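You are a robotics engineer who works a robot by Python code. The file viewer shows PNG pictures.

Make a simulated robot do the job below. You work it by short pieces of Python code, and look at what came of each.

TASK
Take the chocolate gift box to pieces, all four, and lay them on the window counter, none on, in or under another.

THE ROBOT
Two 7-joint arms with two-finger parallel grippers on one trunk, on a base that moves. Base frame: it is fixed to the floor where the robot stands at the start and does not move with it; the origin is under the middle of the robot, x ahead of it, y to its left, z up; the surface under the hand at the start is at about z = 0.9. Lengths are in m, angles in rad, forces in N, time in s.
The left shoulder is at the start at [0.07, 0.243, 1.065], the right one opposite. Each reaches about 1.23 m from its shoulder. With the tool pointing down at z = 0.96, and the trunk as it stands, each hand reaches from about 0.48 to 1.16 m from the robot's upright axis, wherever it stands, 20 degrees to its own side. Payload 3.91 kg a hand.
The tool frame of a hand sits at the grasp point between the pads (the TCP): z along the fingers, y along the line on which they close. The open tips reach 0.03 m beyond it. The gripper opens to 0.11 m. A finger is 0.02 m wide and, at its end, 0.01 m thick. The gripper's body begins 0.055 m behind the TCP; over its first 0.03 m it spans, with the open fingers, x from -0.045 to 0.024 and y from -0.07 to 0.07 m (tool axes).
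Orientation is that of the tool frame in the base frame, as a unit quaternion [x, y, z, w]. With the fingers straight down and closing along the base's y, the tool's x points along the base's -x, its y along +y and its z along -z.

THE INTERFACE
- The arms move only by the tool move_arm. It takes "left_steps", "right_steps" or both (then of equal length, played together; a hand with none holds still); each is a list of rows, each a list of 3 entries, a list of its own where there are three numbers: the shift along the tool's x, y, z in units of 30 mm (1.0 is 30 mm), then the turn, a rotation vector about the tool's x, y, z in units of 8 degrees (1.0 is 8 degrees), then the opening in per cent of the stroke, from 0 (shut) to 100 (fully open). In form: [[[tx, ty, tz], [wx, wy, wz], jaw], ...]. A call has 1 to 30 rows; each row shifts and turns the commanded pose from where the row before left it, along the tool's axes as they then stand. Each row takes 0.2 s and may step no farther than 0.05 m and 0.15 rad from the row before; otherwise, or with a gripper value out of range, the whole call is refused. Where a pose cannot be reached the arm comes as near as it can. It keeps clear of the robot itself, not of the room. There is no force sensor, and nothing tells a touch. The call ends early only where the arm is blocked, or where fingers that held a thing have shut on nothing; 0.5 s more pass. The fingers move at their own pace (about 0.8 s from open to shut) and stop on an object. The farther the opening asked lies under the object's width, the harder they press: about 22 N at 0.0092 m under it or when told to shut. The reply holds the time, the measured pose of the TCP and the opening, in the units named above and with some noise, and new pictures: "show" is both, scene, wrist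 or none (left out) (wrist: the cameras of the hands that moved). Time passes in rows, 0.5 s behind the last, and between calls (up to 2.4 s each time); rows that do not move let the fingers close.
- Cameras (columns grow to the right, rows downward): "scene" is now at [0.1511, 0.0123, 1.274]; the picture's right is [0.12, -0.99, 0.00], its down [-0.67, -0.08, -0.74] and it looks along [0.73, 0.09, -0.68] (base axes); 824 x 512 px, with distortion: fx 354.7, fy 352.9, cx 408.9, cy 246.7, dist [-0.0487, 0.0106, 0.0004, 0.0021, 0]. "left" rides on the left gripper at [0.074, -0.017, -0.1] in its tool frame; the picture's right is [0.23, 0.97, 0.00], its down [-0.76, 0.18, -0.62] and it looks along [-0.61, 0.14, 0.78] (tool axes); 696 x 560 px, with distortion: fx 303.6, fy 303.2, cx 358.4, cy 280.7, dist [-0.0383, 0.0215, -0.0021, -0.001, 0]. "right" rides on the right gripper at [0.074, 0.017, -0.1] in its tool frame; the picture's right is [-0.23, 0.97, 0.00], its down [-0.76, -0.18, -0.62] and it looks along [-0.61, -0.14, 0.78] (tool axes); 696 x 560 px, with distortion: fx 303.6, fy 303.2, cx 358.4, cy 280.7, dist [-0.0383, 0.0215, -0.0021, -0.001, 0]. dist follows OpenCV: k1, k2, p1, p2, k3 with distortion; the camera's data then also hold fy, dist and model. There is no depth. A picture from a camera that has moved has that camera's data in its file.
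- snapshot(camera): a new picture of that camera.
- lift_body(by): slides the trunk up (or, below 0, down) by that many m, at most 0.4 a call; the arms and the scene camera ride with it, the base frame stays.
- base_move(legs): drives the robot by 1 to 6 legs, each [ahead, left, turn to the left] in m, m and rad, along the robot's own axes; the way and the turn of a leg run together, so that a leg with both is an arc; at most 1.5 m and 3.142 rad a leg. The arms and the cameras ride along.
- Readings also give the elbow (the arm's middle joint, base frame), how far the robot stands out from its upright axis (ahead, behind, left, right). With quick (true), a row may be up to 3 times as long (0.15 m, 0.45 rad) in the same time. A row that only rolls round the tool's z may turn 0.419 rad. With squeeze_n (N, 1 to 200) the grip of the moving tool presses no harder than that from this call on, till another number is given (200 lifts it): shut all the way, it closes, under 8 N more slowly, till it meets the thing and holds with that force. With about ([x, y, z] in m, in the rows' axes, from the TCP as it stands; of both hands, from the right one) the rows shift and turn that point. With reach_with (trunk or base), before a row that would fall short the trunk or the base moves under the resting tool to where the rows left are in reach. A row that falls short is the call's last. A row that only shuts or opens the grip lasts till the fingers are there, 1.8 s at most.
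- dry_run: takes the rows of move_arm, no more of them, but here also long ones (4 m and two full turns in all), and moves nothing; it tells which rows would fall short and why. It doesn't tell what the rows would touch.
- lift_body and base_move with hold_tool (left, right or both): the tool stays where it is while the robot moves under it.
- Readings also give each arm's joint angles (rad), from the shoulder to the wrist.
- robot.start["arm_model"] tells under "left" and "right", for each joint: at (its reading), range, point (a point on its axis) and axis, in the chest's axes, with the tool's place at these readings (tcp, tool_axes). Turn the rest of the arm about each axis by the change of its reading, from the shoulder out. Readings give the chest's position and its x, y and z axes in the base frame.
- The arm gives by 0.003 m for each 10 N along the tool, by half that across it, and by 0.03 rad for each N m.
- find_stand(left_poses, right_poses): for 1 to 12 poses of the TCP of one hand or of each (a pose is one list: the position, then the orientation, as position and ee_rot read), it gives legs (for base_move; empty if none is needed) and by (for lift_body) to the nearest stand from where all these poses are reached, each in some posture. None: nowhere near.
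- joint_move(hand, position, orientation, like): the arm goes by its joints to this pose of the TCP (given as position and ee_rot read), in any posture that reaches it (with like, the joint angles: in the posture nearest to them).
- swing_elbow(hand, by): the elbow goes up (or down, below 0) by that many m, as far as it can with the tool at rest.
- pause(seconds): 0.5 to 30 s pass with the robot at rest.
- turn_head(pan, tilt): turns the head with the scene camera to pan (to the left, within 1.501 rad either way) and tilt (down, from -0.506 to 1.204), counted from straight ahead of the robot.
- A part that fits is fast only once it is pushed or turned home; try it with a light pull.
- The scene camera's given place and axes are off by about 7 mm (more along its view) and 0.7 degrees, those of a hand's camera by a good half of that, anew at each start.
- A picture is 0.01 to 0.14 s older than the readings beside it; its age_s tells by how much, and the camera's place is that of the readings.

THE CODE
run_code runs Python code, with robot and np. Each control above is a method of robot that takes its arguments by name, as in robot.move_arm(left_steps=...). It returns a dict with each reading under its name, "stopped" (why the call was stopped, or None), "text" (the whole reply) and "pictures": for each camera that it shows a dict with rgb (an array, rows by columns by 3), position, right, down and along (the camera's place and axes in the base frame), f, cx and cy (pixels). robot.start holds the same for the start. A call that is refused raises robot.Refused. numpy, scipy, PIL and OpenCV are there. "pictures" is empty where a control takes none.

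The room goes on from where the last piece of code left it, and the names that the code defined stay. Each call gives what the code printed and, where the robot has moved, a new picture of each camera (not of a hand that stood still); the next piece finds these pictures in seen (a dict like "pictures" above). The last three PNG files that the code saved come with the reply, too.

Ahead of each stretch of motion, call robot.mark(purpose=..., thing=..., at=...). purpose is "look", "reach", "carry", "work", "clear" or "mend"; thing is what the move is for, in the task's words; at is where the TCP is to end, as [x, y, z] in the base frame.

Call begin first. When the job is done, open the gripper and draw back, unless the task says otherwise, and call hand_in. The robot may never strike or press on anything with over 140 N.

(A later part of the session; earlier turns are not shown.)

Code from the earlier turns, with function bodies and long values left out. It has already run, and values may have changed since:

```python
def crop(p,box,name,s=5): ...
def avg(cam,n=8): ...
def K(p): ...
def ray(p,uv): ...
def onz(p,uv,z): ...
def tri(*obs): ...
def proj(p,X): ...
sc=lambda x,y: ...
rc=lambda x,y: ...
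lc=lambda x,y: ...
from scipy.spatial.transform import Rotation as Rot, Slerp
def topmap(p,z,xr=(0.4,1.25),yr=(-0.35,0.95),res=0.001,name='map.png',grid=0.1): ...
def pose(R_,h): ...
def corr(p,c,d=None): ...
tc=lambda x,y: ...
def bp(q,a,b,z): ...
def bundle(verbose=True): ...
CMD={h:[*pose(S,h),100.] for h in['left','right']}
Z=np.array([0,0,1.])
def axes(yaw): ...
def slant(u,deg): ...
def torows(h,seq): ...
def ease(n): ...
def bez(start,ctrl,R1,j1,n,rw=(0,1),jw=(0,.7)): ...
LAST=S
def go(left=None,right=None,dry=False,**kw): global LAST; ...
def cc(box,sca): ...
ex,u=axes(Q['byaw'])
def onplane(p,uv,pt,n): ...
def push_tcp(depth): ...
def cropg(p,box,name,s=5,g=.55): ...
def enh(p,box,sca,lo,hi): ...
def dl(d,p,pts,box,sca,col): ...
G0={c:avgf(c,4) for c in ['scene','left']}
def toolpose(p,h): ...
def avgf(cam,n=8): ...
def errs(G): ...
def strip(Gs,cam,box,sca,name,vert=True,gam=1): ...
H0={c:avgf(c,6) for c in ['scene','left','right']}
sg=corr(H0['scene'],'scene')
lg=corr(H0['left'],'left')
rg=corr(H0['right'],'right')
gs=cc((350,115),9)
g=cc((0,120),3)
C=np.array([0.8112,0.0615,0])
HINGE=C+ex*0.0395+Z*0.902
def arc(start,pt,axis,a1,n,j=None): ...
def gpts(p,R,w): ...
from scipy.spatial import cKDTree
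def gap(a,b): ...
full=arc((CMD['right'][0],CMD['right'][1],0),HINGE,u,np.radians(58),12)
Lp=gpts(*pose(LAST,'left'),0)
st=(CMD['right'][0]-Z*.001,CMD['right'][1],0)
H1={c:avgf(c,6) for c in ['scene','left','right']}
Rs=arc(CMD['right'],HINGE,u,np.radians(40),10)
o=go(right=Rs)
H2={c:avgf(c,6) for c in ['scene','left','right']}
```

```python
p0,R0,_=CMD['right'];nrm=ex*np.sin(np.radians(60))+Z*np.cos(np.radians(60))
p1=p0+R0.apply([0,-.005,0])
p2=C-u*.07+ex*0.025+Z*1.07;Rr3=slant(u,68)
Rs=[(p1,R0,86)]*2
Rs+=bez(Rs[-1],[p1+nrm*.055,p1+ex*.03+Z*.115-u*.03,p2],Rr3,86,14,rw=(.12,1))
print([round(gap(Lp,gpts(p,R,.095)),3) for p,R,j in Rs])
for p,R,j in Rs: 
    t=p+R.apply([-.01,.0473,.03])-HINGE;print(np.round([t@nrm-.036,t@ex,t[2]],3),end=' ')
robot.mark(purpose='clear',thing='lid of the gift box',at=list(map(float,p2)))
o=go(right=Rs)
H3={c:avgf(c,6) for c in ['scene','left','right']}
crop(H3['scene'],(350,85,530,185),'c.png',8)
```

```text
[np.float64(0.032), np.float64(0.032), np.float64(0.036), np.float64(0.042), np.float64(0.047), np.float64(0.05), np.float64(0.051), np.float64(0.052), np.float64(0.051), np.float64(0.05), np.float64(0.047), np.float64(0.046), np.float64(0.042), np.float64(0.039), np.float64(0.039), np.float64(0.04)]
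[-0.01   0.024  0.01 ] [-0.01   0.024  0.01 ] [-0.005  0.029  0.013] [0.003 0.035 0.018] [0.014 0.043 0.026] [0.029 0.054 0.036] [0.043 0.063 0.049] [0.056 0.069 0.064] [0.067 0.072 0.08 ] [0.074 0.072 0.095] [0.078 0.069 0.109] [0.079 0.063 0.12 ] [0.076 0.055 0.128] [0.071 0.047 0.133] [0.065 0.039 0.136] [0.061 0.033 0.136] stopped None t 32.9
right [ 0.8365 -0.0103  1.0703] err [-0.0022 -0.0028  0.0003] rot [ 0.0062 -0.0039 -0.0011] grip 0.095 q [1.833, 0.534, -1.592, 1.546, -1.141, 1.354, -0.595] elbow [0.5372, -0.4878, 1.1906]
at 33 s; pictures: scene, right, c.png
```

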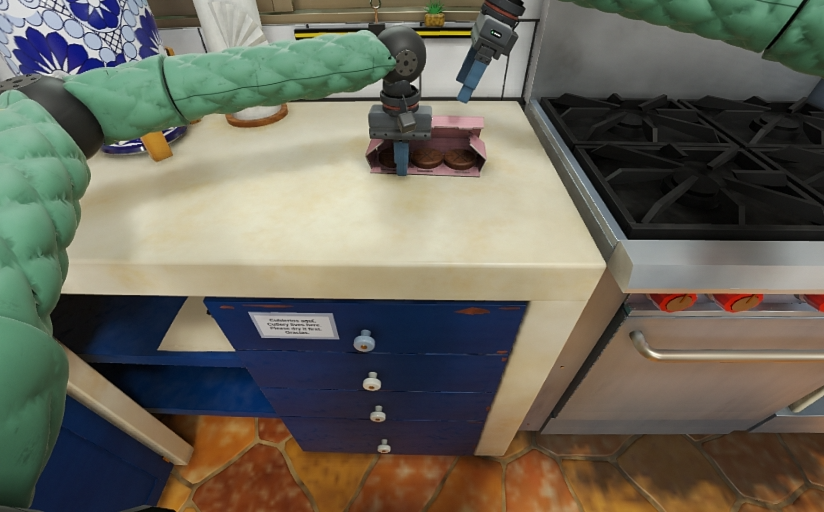

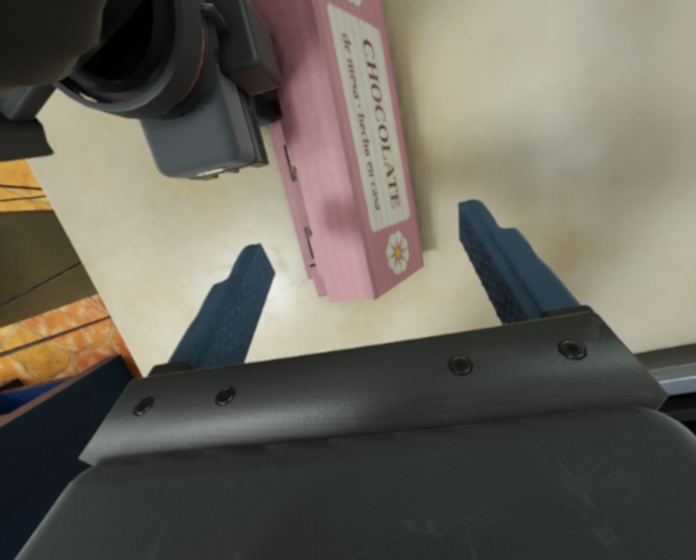

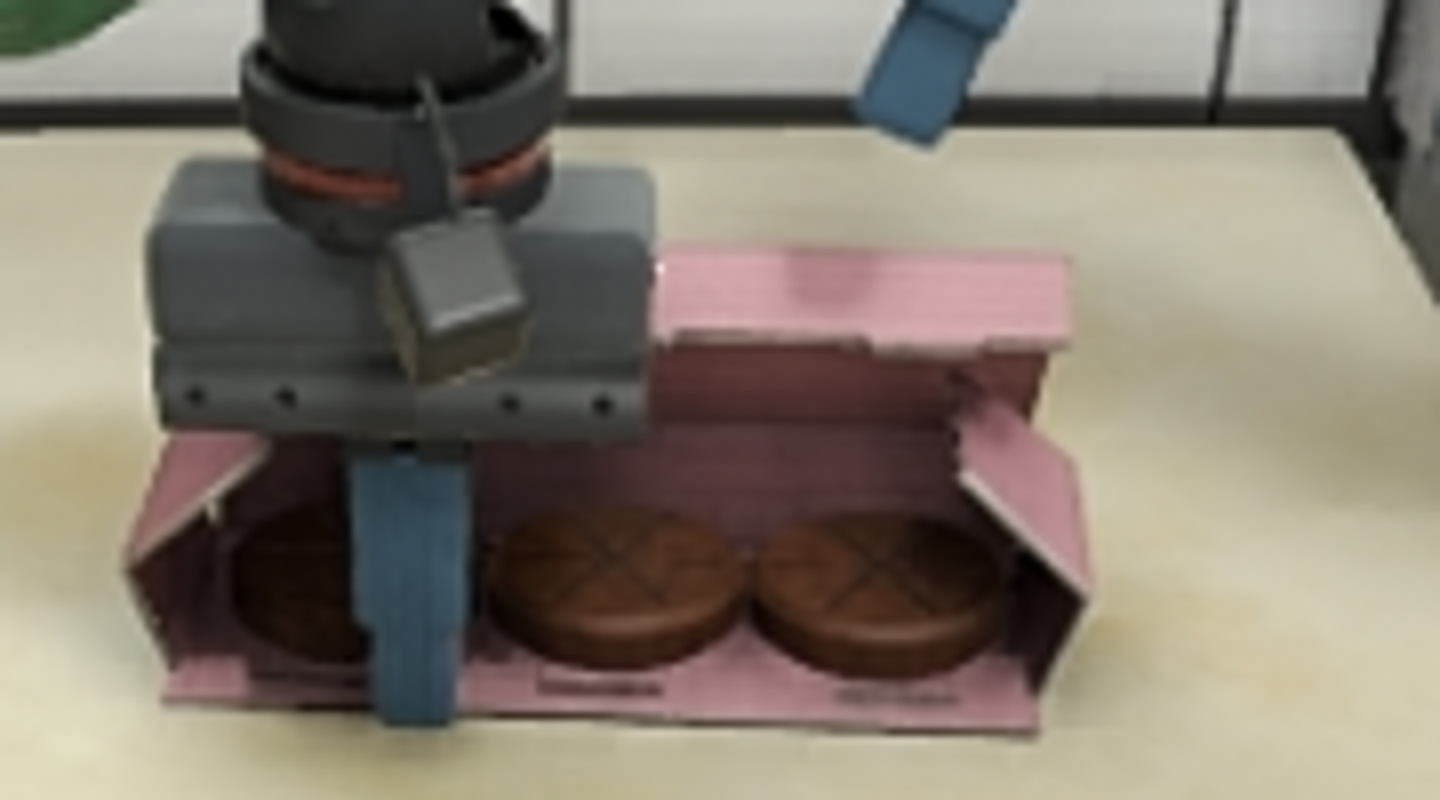

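```python
crop(H3['right'],(280,200,440,320),'a.png',8)
cropg(H3['left'],(0,120,560,400),'b.png',3,.8)
sg=corr(H3['scene'],'scene');lg=corr(H3['left'],'left');rg=corr(H3['right'],'right');gs=cc((350,85),8);g=cc((0,120),3)
def loc(X): return np.array([(X-C)@ex,(X-C)@u,X[2]])
def W(a,b,z): return C+ex*a+u*b+Z*z
for n,a,b in[('foot R',(1070,342),(328.5,300.5)),('top front R',(1072,256),(373,298.5)),('top back R',(1034,432),(423,265))]:
    X,e=tri((sg,gs(*a)),(rg,b));print(n,X,loc(X),e)
for n,a,b in[('disc R',(883,566),(372,519)),('disc M',(615,556),(781,590)),('flange L',(161,700),(1467,431)),('flange R',(1042,733),(47,128)),('endwall L top',(124,567),(1535,618))]:
    X,e=tri((sg,gs(*a)),(lg,g(*b)));print(n,X,loc(X),e)
for uv in[(962,475),(1092,590),(1030,690),(124,567),(268,450)]:
    print('flap',uv,[loc(onplane(sg,gs(*uv),W(a,0,0),ex)) for a in(-.036,-.03)])
for uv in[(1075,462),(958,412),(995,398)]:
    print('flap far',uv,[loc(onplane(sg,gs(*uv),W(a,0,0),ex)) for a in(.036,.02)])
```

```text
foot R [ 0.8016 -0.0481  0.9854] [-0.0136 -0.1092  0.9854] [0.0002, 0.0002]
top front R [ 0.8346 -0.0486  0.9929] [ 0.0194 -0.1109  0.9929] [0.0, 0.0]
top back R [ 0.877  -0.048   0.9257] [ 0.0618 -0.1118  0.9257] [0.0003, 0.0003]
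disc R [ 0.8177 -0.0094  0.9156] [ 0.004  -0.0711  0.9156] [0.0008, 0.0008]
disc M [0.8157 0.0601 0.9155] [ 0.0045 -0.0016  0.9155] [0.0008, 0.0008]
flange L [0.7596 0.1722 0.8986] [-0.0475  0.1125  0.8986] [0.0002, 0.0002]
flange R [ 0.7676 -0.0513  0.8986] [-0.0476 -0.1112  0.8986] [0.0011, 0.0011]
endwall L top [0.7737 0.1822 0.9287] [-0.0331  0.122   0.9287] [0.0005, 0.0005]
flap (962, 475) [array([-0.036 , -0.0848,  0.9611]), array([-0.03  , -0.0854,  0.9581])]
flap (1092, 590) [array([-0.036 , -0.1195,  0.9316]), array([-0.03  , -0.1204,  0.9283])]
flap (1030, 690) [array([-0.036 , -0.1078,  0.9029]), array([-0.03  , -0.1085,  0.8993])]
flap (124, 567) [array([-0.036 ,  0.1211,  0.9298]), array([-0.03  ,  0.1224,  0.9266])]
flap (268, 450) [array([-0.036 ,  0.0825,  0.9626]), array([-0.03  ,  0.0835,  0.9597])]
flap far (1075, 462) [array([ 0.036 , -0.1208,  0.93  ]), array([ 0.02  , -0.1186,  0.9379])]
flap far (958, 412) [array([ 0.036 , -0.0887,  0.9431]), array([ 0.02  , -0.0873,  0.9507])]
flap far (995, 398) [array([ 0.036 , -0.0979,  0.9474]), array([ 0.02  , -0.0962,  0.9548])]
at 33 s; pictures: a.png, b.png
```

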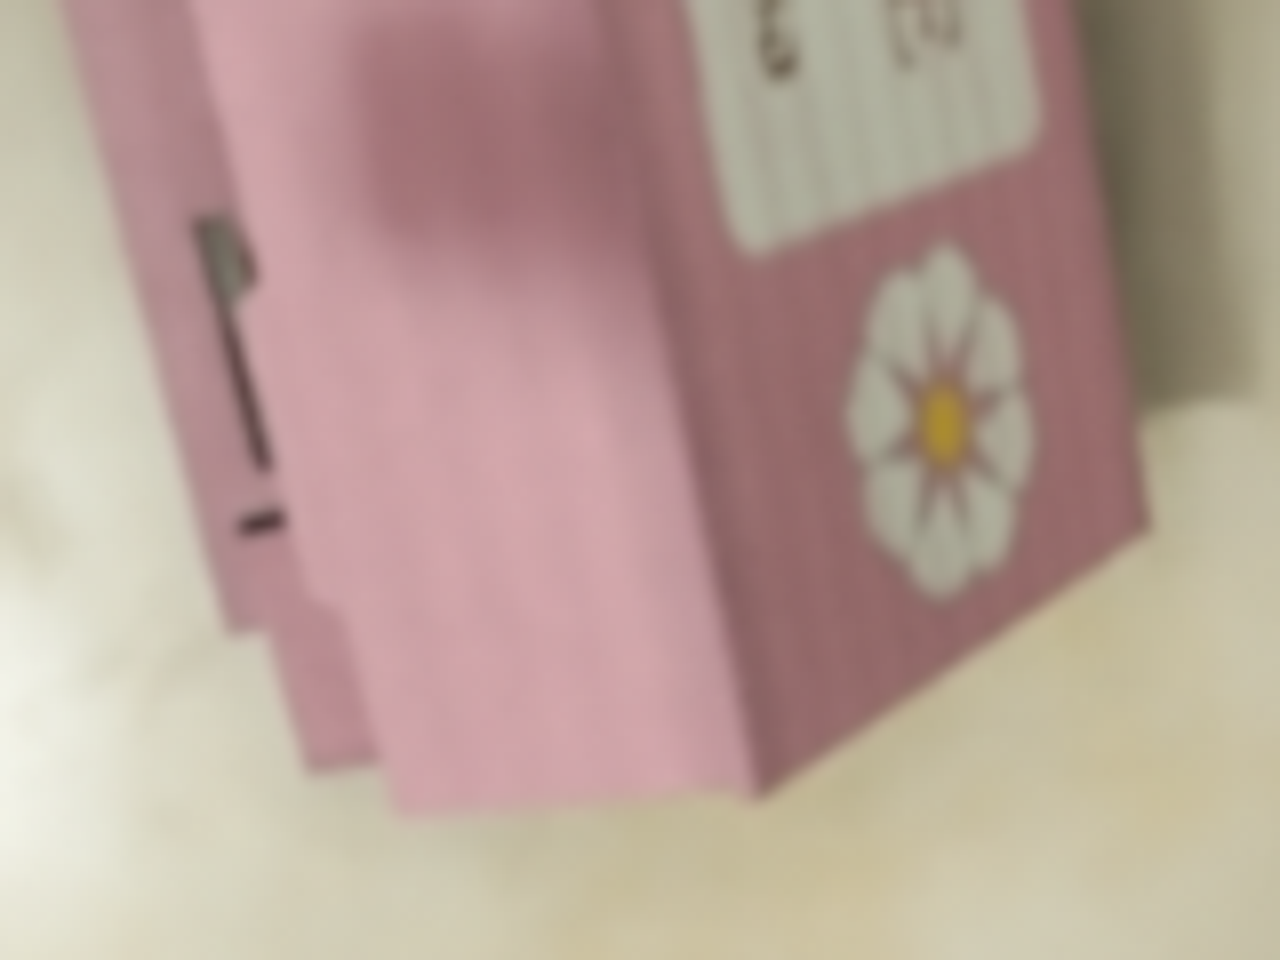

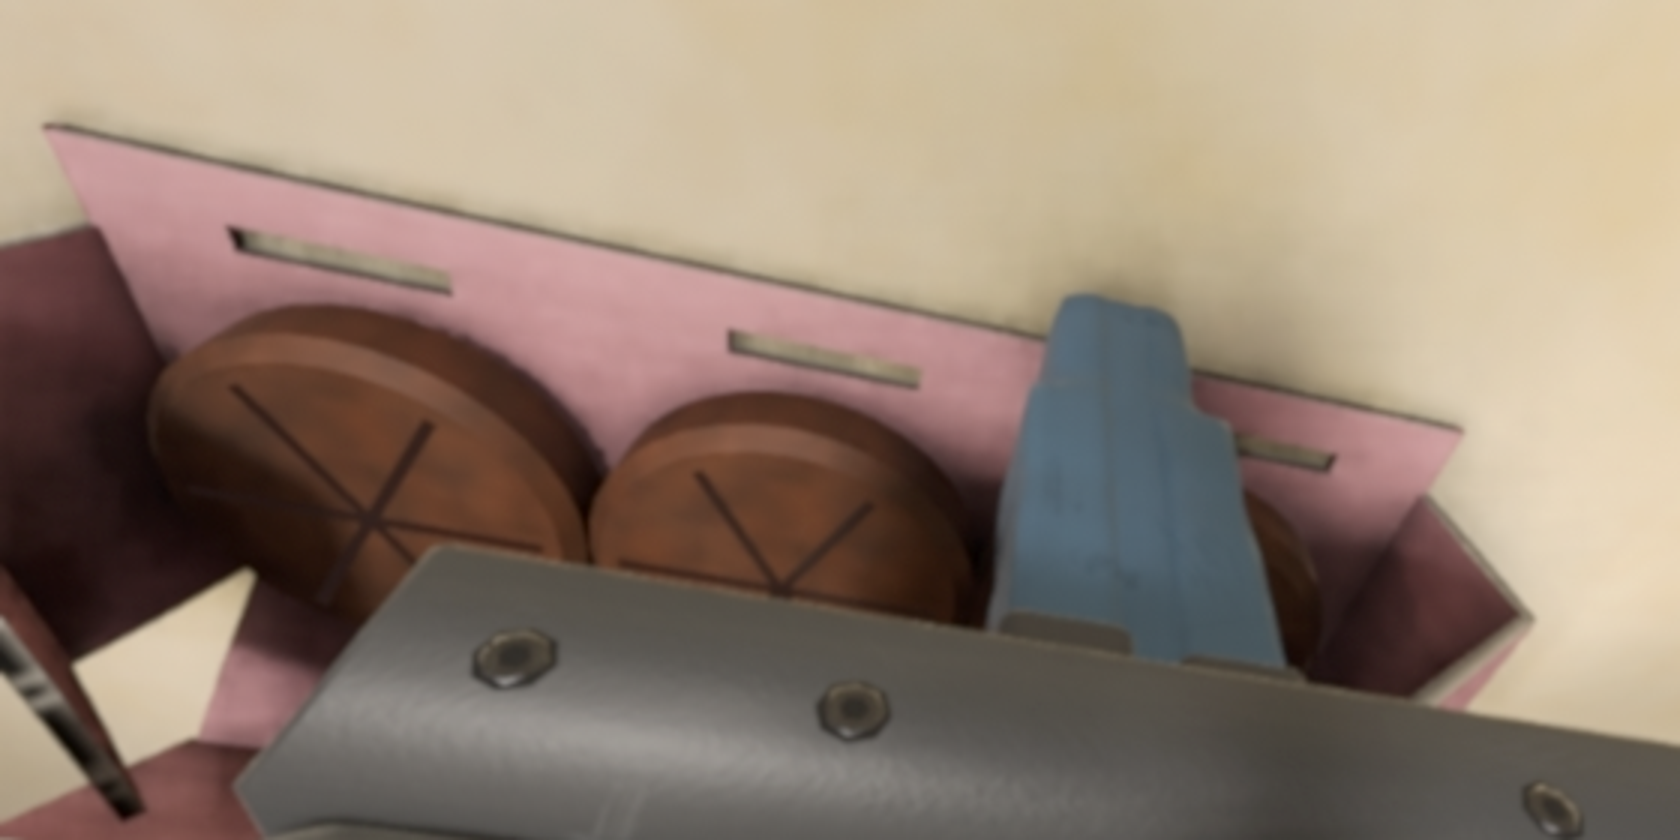

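```python
def tcp(tip,R): return tip-R.apply([0,0,.03])
w=0.095
pa=tcp(W(-0.027+w/2,-0.047,0.969),Rr3);pb=tcp(W(0.138+w/2,-0.047,0.965),Rr3)
p0=CMD['right'][0]
def path(start,via,R1,j1,n,rw=(0,1),jw=(0,.7),rad=.02):
    """polyline with rounded corners, eased by arc length"""
    p0,R0,j0=start;V=[np.array(p0)]+[np.array(v) for v in via];pts=[V[0]]
    rad=np.broadcast_to(rad,(max(1,len(V)-2),))
    for i in range(1,len(V)-1):
        a,b=V[i-1]-V[i],V[i+1]-V[i];la,lb=np.linalg.norm(a),np.linalg.norm(b)
        A_=V[i]+a/la*min(rad[i-1],la*(.999 if i==1 else .499));B_=V[i]+b/lb*min(rad[i-1],lb*(.999 if i==len(V)-2 else .499))
        pts+=[(1-t)**2*A_+2*t*(1-t)*V[i]+t*t*B_ for t in np.linspace(0,1,15)]
    pts=np.array(pts+[V[-1]]);sL=np.concatenate([[0],np.cumsum(np.linalg.norm(np.diff(pts,axis=0),axis=1))]);sL/=sL[-1]
    rv=(R0.inv()*R1).as_rotvec();out=[]
    for t in ease(n):
        a=np.clip((t-rw[0])/(rw[1]-rw[0]),0,1);b=np.clip((t-jw[0])/(jw[1]-jw[0]),0,1)
        out.append((np.array([np.interp(t,sL,pts[:,k]) for k in range(3)]),R0*Rot.from_rotvec(rv*a),j0+(j1-j0)*b))
    return out
Rs=path(CMD['right'],[pa,pb],Rr3,86,16,rad=.012)
print([round(gap(Lp,gpts(p,R,.095)),3) for p,R,j in Rs])
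print(np.array([loc(p+R.apply([0,-w/2,.03])) for p,R,j in Rs[:8]]))
robot.mark(purpose='work',thing='lid of the gift box (fold it right back)',at=list(map(float,pb)))
o=go(right=Rs)
H4={c:avgf(c,4) for c in ['scene']}
crop(H4['scene'],(350,85,530,185),'c.png',8)
```

```text
[np.float64(0.038), np.float64(0.036), np.float64(0.034), np.float64(0.031), np.float64(0.029), np.float64(0.031), np.float64(0.037), np.float64(0.049), np.float64(0.064), np.float64(0.08), np.float64(0.097), np.float64(0.11), np.float64(0.122), np.float64(0.132), np.float64(0.141), np.float64(0.147)]
[[-0.0229 -0.0577  1.0354]
 [-0.0235 -0.0561  1.0256]
 [-0.0243 -0.0541  1.0131]
 [-0.0252 -0.0517  0.9985]
 [-0.0262 -0.0491  0.982 ]
 [-0.0175 -0.047   0.9689]
 [ 0.0014 -0.047   0.9683]
 [ 0.0207 -0.047   0.9678]]
stopped None t 36.4
right [0.9963 0.0092 0.9939] err [-0.0024 -0.0008  0.0011] rot [0.0058 0.0042 0.0019] grip 0.0954 q [1.719, 0.304, -1.616, 1.033, -1.152, 1.388, -0.895] elbow [0.5933, -0.3684, 1.14]
at 36 s; pictures: scene, right, c.png
```

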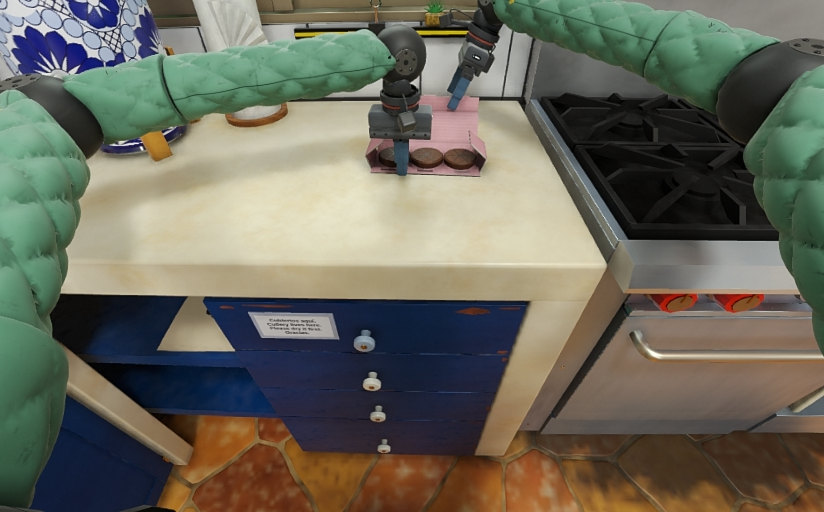

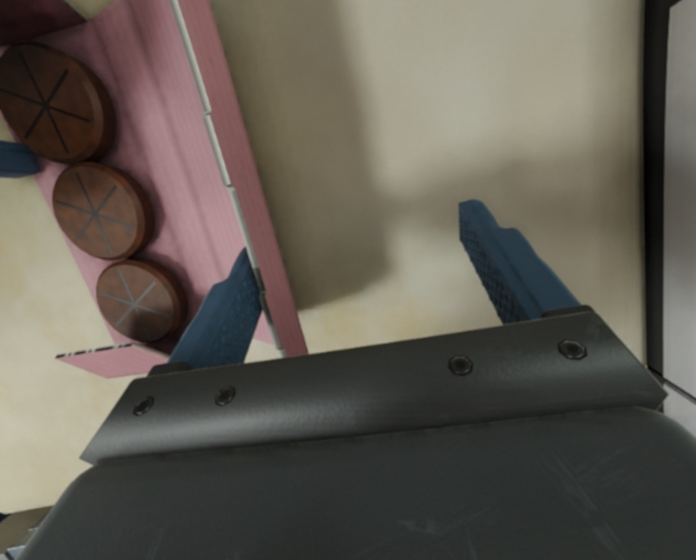

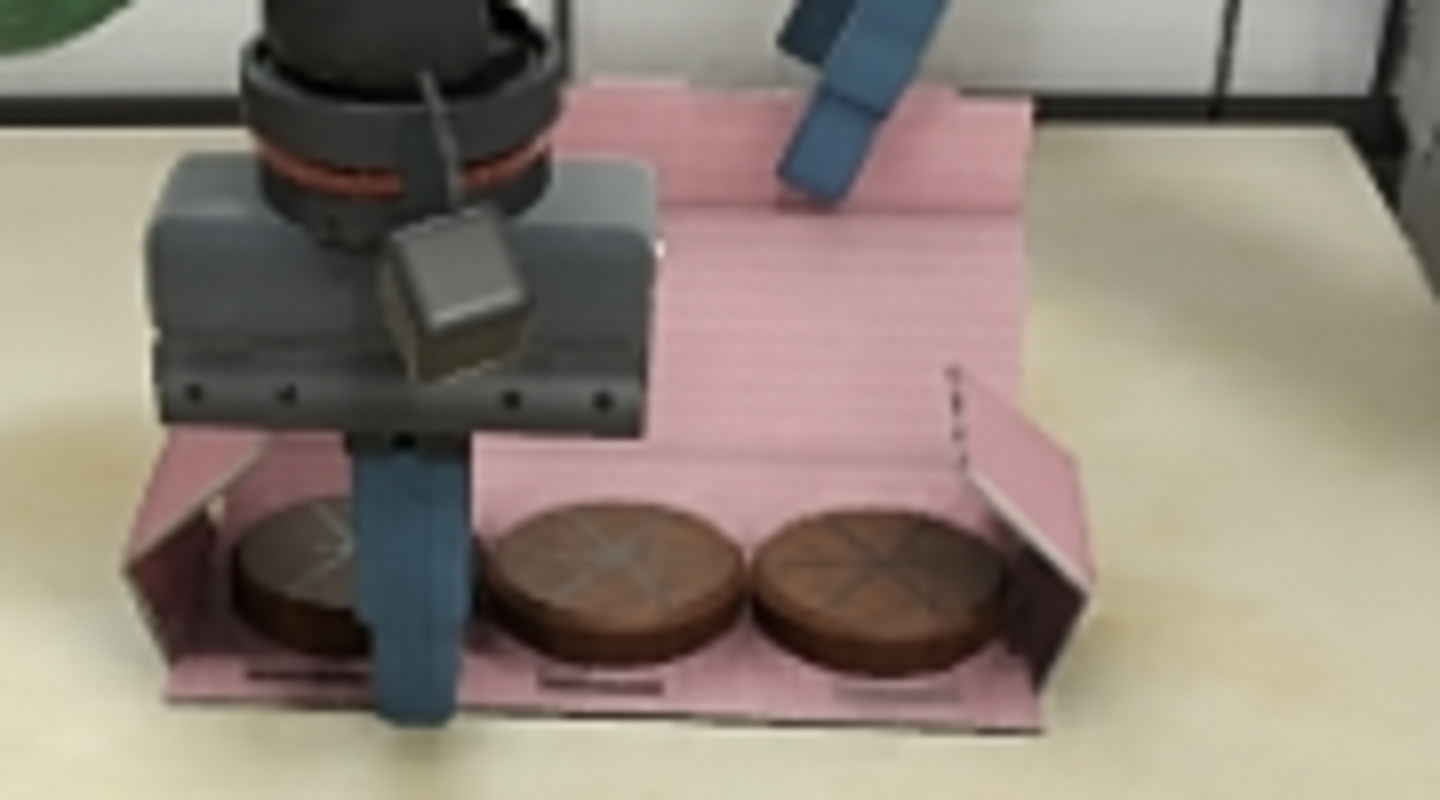

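```python
H4={c:avgf(c,4) for c in ['scene','left','right']}
lg=corr(H4['left'],'left');rg=corr(H4['right'],'right')
dR,e=tri((lg,g(370,518)),(rg,(132.5,303.5)));print(loc(dR),e)
dM,e=tri((lg,g(780,590)),(rg,(95.5,213.5)));print(loc(dM),e)
dL=onz(rg,(45.5,106.5),dM[2]);print(loc(dL))
Rv=slant(u,90)
pb=tcp(W(loc(dR)[0],loc(dR)[1]+.001,0.972),Rv)
Rs=path(CMD['right'],[tcp(W(.14,-.052,.985),Rv),tcp(W(.09,-.06,1.035),Rv),tcp(W(0.0,-.069,1.03),Rv),pb],Rv,76,15,rw=(0,.8),rad=.025)
Lp=gpts(*pose(LAST,'left'),0);wl=pose(LAST,'left')[0]+Z*.19
print([(round(float(gap(Lp,gpts(p,R,.0011*j))),3),round(float(np.linalg.norm(p+R.apply([0,0,-.19])-wl)),3)) for p,R,j in Rs])
robot.mark(purpose='reach',thing='right chocolate tablet',at=list(map(float,pb)))
o=go(right=Rs)
H5={c:avgf(c,4) for c in ['scene','left','right']}
crop(H5['scene'],(350,85,530,185),'c.png',8)
crop(H5['right'],(220,60,560,330),'a.png',4)
```

```text
[ 0.0014 -0.0685  0.919 ] [0.0009, 0.0009]
[ 0.0028 -0.0015  0.9182] [0.0003, 0.0003]
[0.0018 0.065  0.9182]
[(0.141, 0.292), (0.131, 0.281), (0.119, 0.269), (0.106, 0.256), (0.096, 0.247), (0.086, 0.241), (0.074, 0.233), (0.058, 0.22), (0.047, 0.205), (0.045, 0.191), (0.047, 0.177), (0.044, 0.163), (0.028, 0.154), (0.016, 0.147), (0.008, 0.143)]
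stopped None t 39.8
right [ 0.8138 -0.0062  1.0031] err [-0.0012 -0.0003  0.0011] rot [ 0.0071 -0.0013 -0.0024] grip 0.0832 q [1.901, 0.443, -1.77, 1.597, -1.283, 1.501, -0.487] elbow [0.55, -0.4404, 1.2224]
at 40 s; pictures: scene, right, c.png, a.png
```

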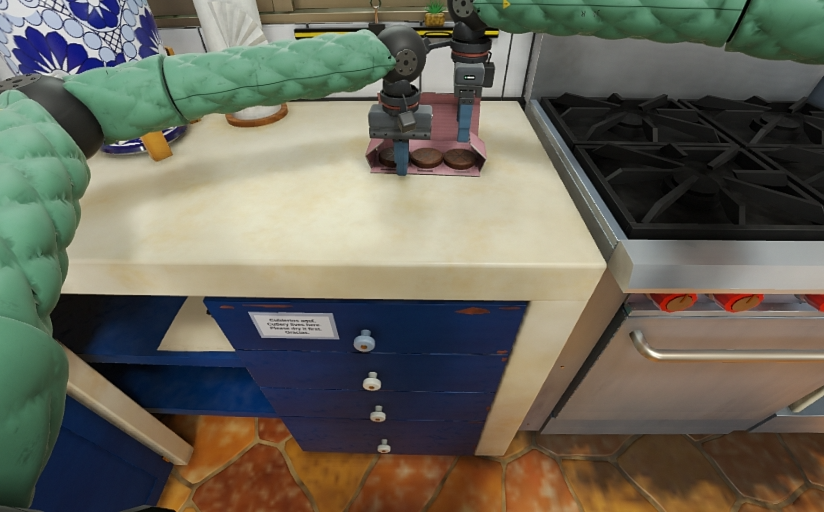

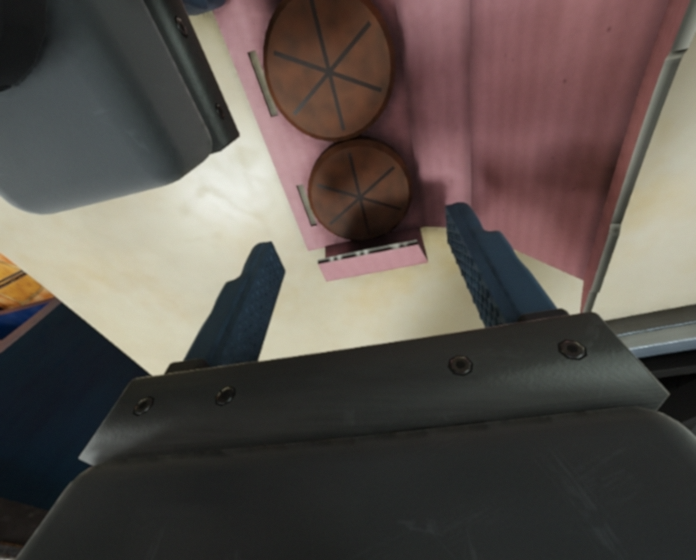

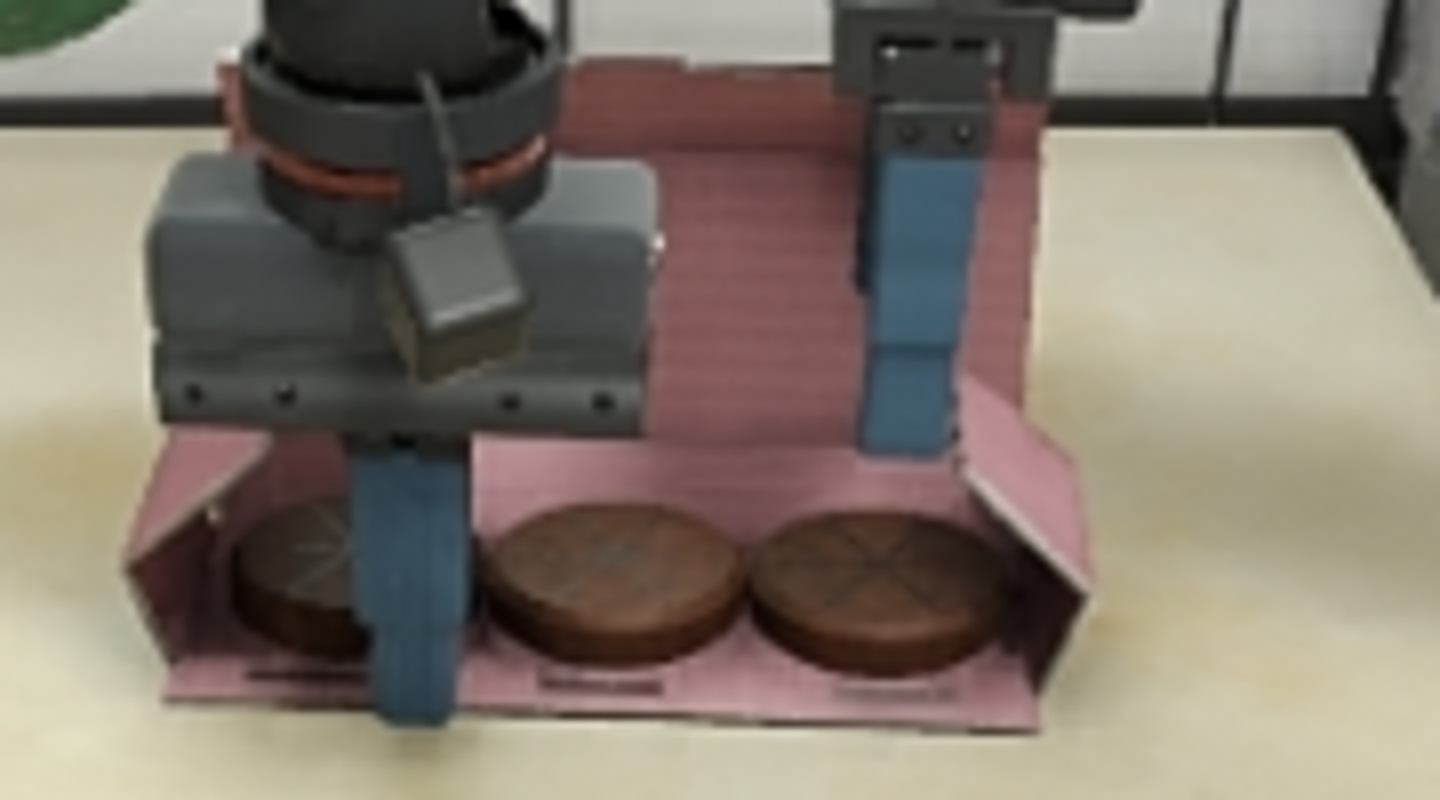

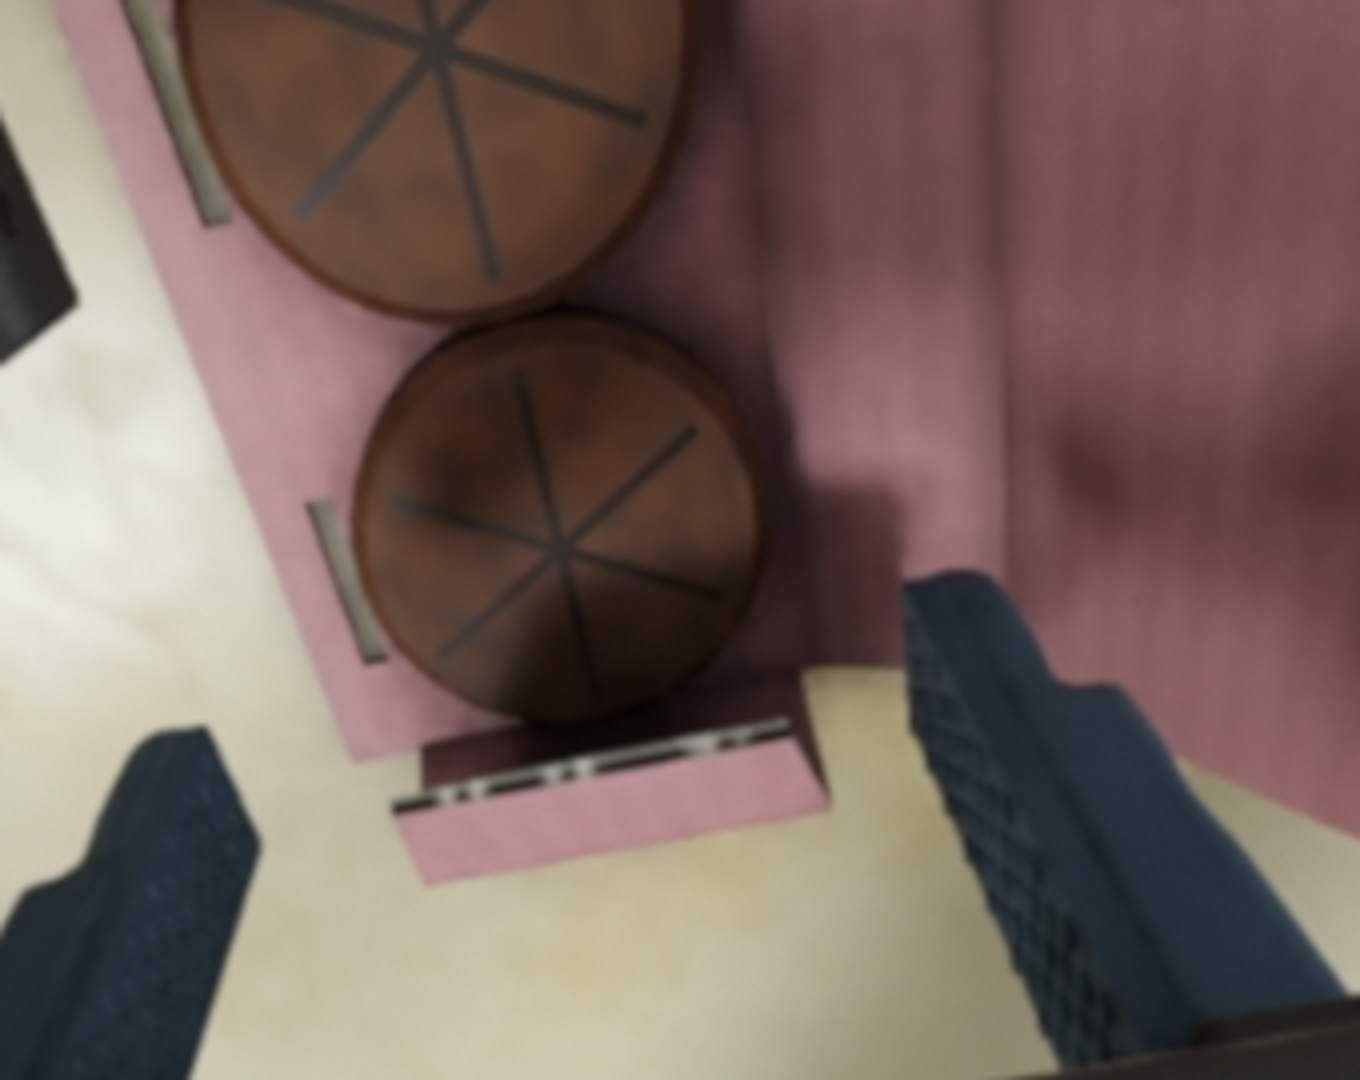

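```python
lg=corr(H5['left'],'left');rg=corr(H5['right'],'right');g4=cc((220,60),4);r4=corr(H4['right'],'right')
dR,e=tri((lg,g(370,518)),(rg,g4(560,550)),(r4,(132.5,303.5)));print(loc(dR),e)
dM,e=tri((lg,g(780,590)),(rg,g4(437,47)),(r4,(95.5,213.5)));print(loc(dM),e)
print([loc(onz(rg,g4(*uv),.916)) for uv in[(356,570),(768,500)]], loc(onz(rg,g4(560,550),dR[2])))
def gpts(p,R,w,h='right'):
    out=[]
    def box(x,y,z):
        out.append(np.stack(np.meshgrid(*[np.linspace(a,b,max(2,int(abs(b-a)/.006)+1)) for a,b in(x,y,z)]),-1).reshape(-1,3))
    for s_ in(-1,1):
        box((-.01,.01),(s_*w/2,s_*(w/2+.01)),(.005,.03));box((-.011,.011),(s_*w/2,s_*(w/2+.015)),(-.055,.005))
    k=1 if h=='right' else -1
    box((-.024,.024),(-.057,.057),(-.1,-.055));box((-.045,-.024),(-.025,.025),(-.11,-.07));box((-.034,.034),(-.034,.034),(-.15,-.1));box((.058,.098),(0,k*.036),(-.128,-.088));box((-.045,.045),(-.045,.045),(-.235,-.15))
    return p+R.apply(np.concatenate(out))
def gaps(Ls,Rs):
    n=max(len(Ls),len(Rs));return [round(float(gap(gpts(*Ls[min(i,len(Ls)-1)][:2],.0011*Ls[min(i,len(Ls)-1)][2],'left'),gpts(*Rs[min(i,len(Rs)-1)][:2],max(.066,.0011*Rs[min(i,len(Rs)-1)][2]))) ),3) for i in range(n)]
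pg=tcp(W(loc(dR)[0]+.0005,loc(dR)[1]+.0005,0.9057),Rv)
Rs=path(CMD['right'],[pg],Rv,70,7);Rs+=[(pg,Rv,0)]
gp=gaps([(*pose(LAST,'left'),0)],Rs);print(gp)
if min(gp)>.012:
    robot.mark(purpose='reach',thing='right chocolate tablet',at=list(map(float,pg)))
    o=go(right=Rs,squeeze_n=10)
```

```text
[ 0.0008 -0.0688  0.9191] [0.0005, 0.001, 0.0013]
[ 0.0012 -0.0014  0.9182] [0.0009, 0.0015, 0.0012]
[array([-0.0333, -0.0668,  0.916 ]), array([ 0.0335, -0.0701,  0.916 ])] [ 0.0001 -0.0696  0.9191]
[0.009, 0.009, 0.009, 0.009, 0.009, 0.009, 0.009, 0.009]
at 40 s; pictures: none, as the robot has not moved
```

```python
robot.mark(purpose='reach',thing='right chocolate tablet',at=list(map(float,pg)))
o=go(right=Rs,squeeze_n=10)
H6={c:avgf(c,3) for c in ['scene','left']}
cropg(H6['left'],(0,120,560,400),'b.png',2,.8)
```

```text
stopped None t 43.2
right [ 0.8139 -0.0069  0.937 ] err [-0.0011 -0.0002  0.0013] rot [0.0042 0.0043 0.0005] grip 0.0666 q [1.833, 0.445, -1.798, 1.618, -1.346, 1.443, -0.473] elbow [0.5607, -0.4427, 1.1875]
at 43 s; pictures: scene, right, b.png
```

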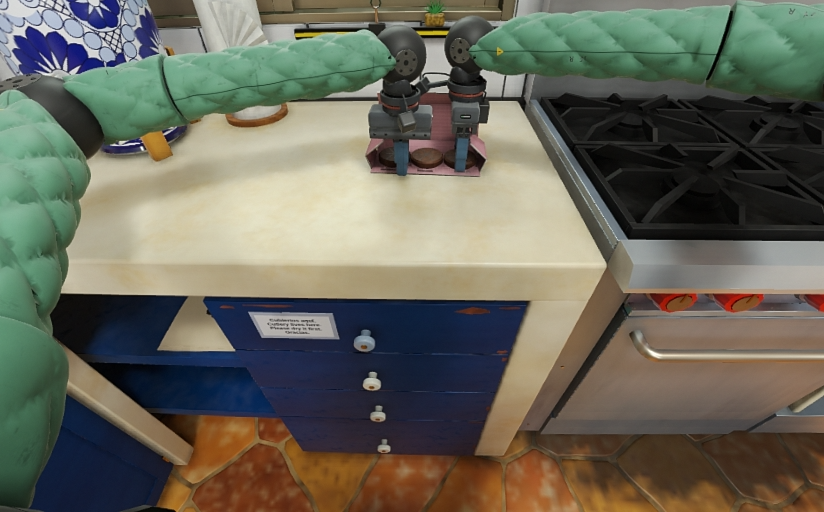

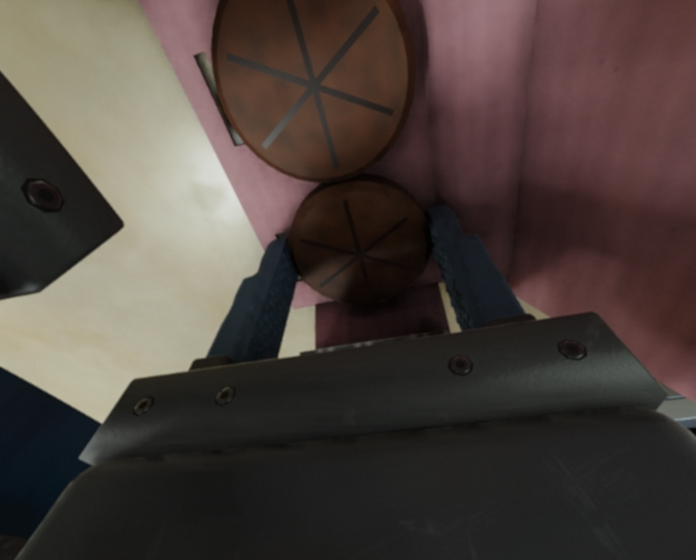

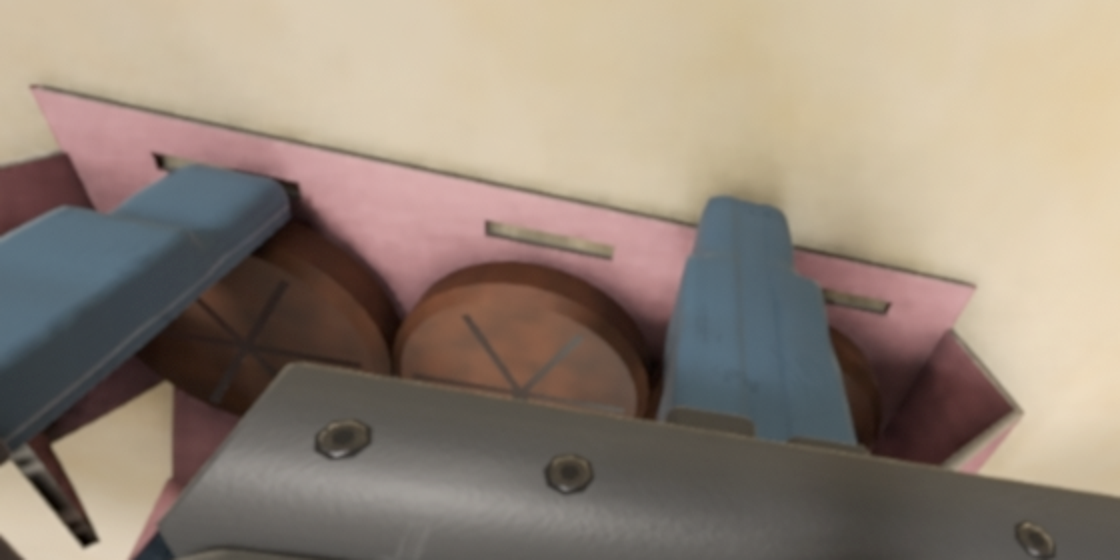

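```python
a0,b0,_=loc(CMD['right'][0])
pe=W(-0.165,-0.13,0.9322)
Rs=[tuple(CMD['right'])]*3+path(CMD['right'],[W(a0,b0,.951),W(-.115,b0,.955),W(-.165,-.13,.953),pe],Rv,0,16,rad=[.012,.025,.018])
ph=tcp(W(0.0015,0.0655,0.972),Rv)
Ls=path(CMD['left'],[tcp(W(-.056,.055,.94),Rv),tcp(W(-.05,.088,1.0),Rv),tcp(W(0,.08,1.0),Rv),ph],Rv,72,17,rw=(.12,.95),jw=(.4,.85),rad=.025)
gp=gaps(Ls,Rs);print(gp)
go(Ls,Rs,dry=True)
print(np.array([[*loc(p+R.apply([0,0,.03])),j] for p,R,j in Ls]))
```

```text
[0.008, 0.009, 0.01, 0.013, 0.011, 0.005, 0.003, 0.001, 0.005, 0.004, 0.008, 0.022, 0.044, 0.064, 0.08, 0.092, 0.101, 0.104, 0.104]
DRY every row is in reach {'left_steps': (np.float64(0.013632647668037911), np.float64(0.14738048664392436)), 'right_steps': (np.float64(0.017953247502443155), np.float64(1.7105694144590052e-49))}
[[-0.0517  0.0492  0.9027  0.    ]
 [-0.0525  0.0502  0.9094  0.    ]
 [-0.0534  0.0516  0.9179  0.    ]
 [-0.0543  0.0537  0.9278  0.    ]
 [-0.0547  0.0569  0.9388  0.    ]
 [-0.0546  0.0614  0.9504  0.    ]
 [-0.0538  0.0671  0.9621  0.    ]
 [-0.0526  0.0736  0.9739  9.77  ]
 [-0.0505  0.08    0.9858 22.23  ]
 [-0.0428  0.0844  0.9957 34.563 ]
 [-0.0305  0.0847  0.9997 46.515 ]
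 [-0.0183  0.0827  0.9996 57.8319]
 [-0.0081  0.0793  0.9961 68.2597]
 [-0.0018  0.0749  0.9894 72.    ]
 [ 0.0006  0.0709  0.9822 72.    ]
 [ 0.0013  0.0677  0.9762 72.    ]
 [ 0.0015  0.0655  0.972  72.    ]]
at 43 s; pictures: scene
```

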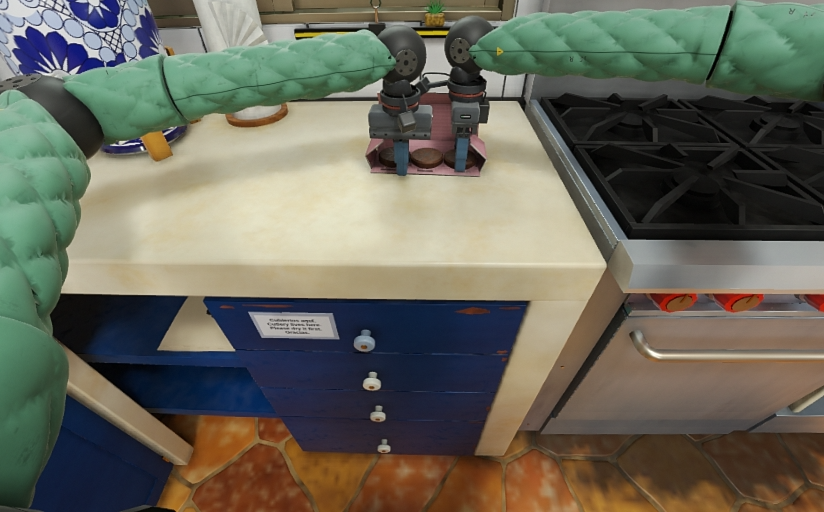

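```python
Rs=[tuple(CMD['right'])]*4+path(CMD['right'],[W(a0,b0,.951),W(-.115,b0,.955),W(-.165,-.13,.953),pe],Rv,0,16,rad=[.012,.025,.018])
Ls=path(CMD['left'],[tcp(W(-.056,.052,.92),Rv),tcp(W(-.064,.108,.965),Rv),tcp(W(-.03,.105,1.005),Rv),tcp(W(0,.078,.995),Rv),ph],Rv,72,20,rw=(.2,.97),jw=(.5,.9),rad=.025)
gp=gaps(Ls,Rs);print(gp)
if min(gp[3:])>.014:
    robot.mark(purpose='carry',thing='right chocolate tablet',at=list(map(float,pe)))
    o=go(Ls,Rs)
    H7={c:avgf(c,3) for c in ['scene','left','right']}
    crop(H7['scene'],(350,85,580,225),'c.png',6)
    crop(H7['left'],(200,60,540,330),'a.png',4)
```

```text
[0.009, 0.01, 0.011, 0.013, 0.017, 0.02, 0.02, 0.023, 0.023, 0.017, 0.019, 0.021, 0.03, 0.047, 0.064, 0.08, 0.093, 0.103, 0.105, 0.104]
at 43 s; pictures: none, as the robot has not moved
```

```python
robot.mark(purpose='carry',thing='right chocolate tablet',at=list(map(float,pe)))
o=go(Ls,Rs)
H7={c:avgf(c,3) for c in ['scene','left','right']}
crop(H7['scene'],(350,85,580,225),'c.png',6)
crop(H7['left'],(200,60,540,330),'a.png',4)
```

```text
stopped None t 48.4
left [0.808  0.1265 1.0032] err [-0.0023 -0.0005  0.0012] rot [0.0014 0.0014 0.0005] grip 0.0792 q [1.691, 0.642, -1.478, 1.684, 1.679, -1.717, -0.48] elbow [0.5218, 0.5355, 1.1228]
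right [ 0.6502 -0.0763  0.9346] err [-0.0008 -0.0019  0.0024] rot [ 0.0041  0.0071 -0.0024] grip 0.0666 q [1.906, 0.672, -1.824, 2.068, -1.365, 1.408, -0.257] elbow [0.4959, -0.5511, 1.2005]
at 48 s; pictures: scene, right, left, c.png, a.png
```

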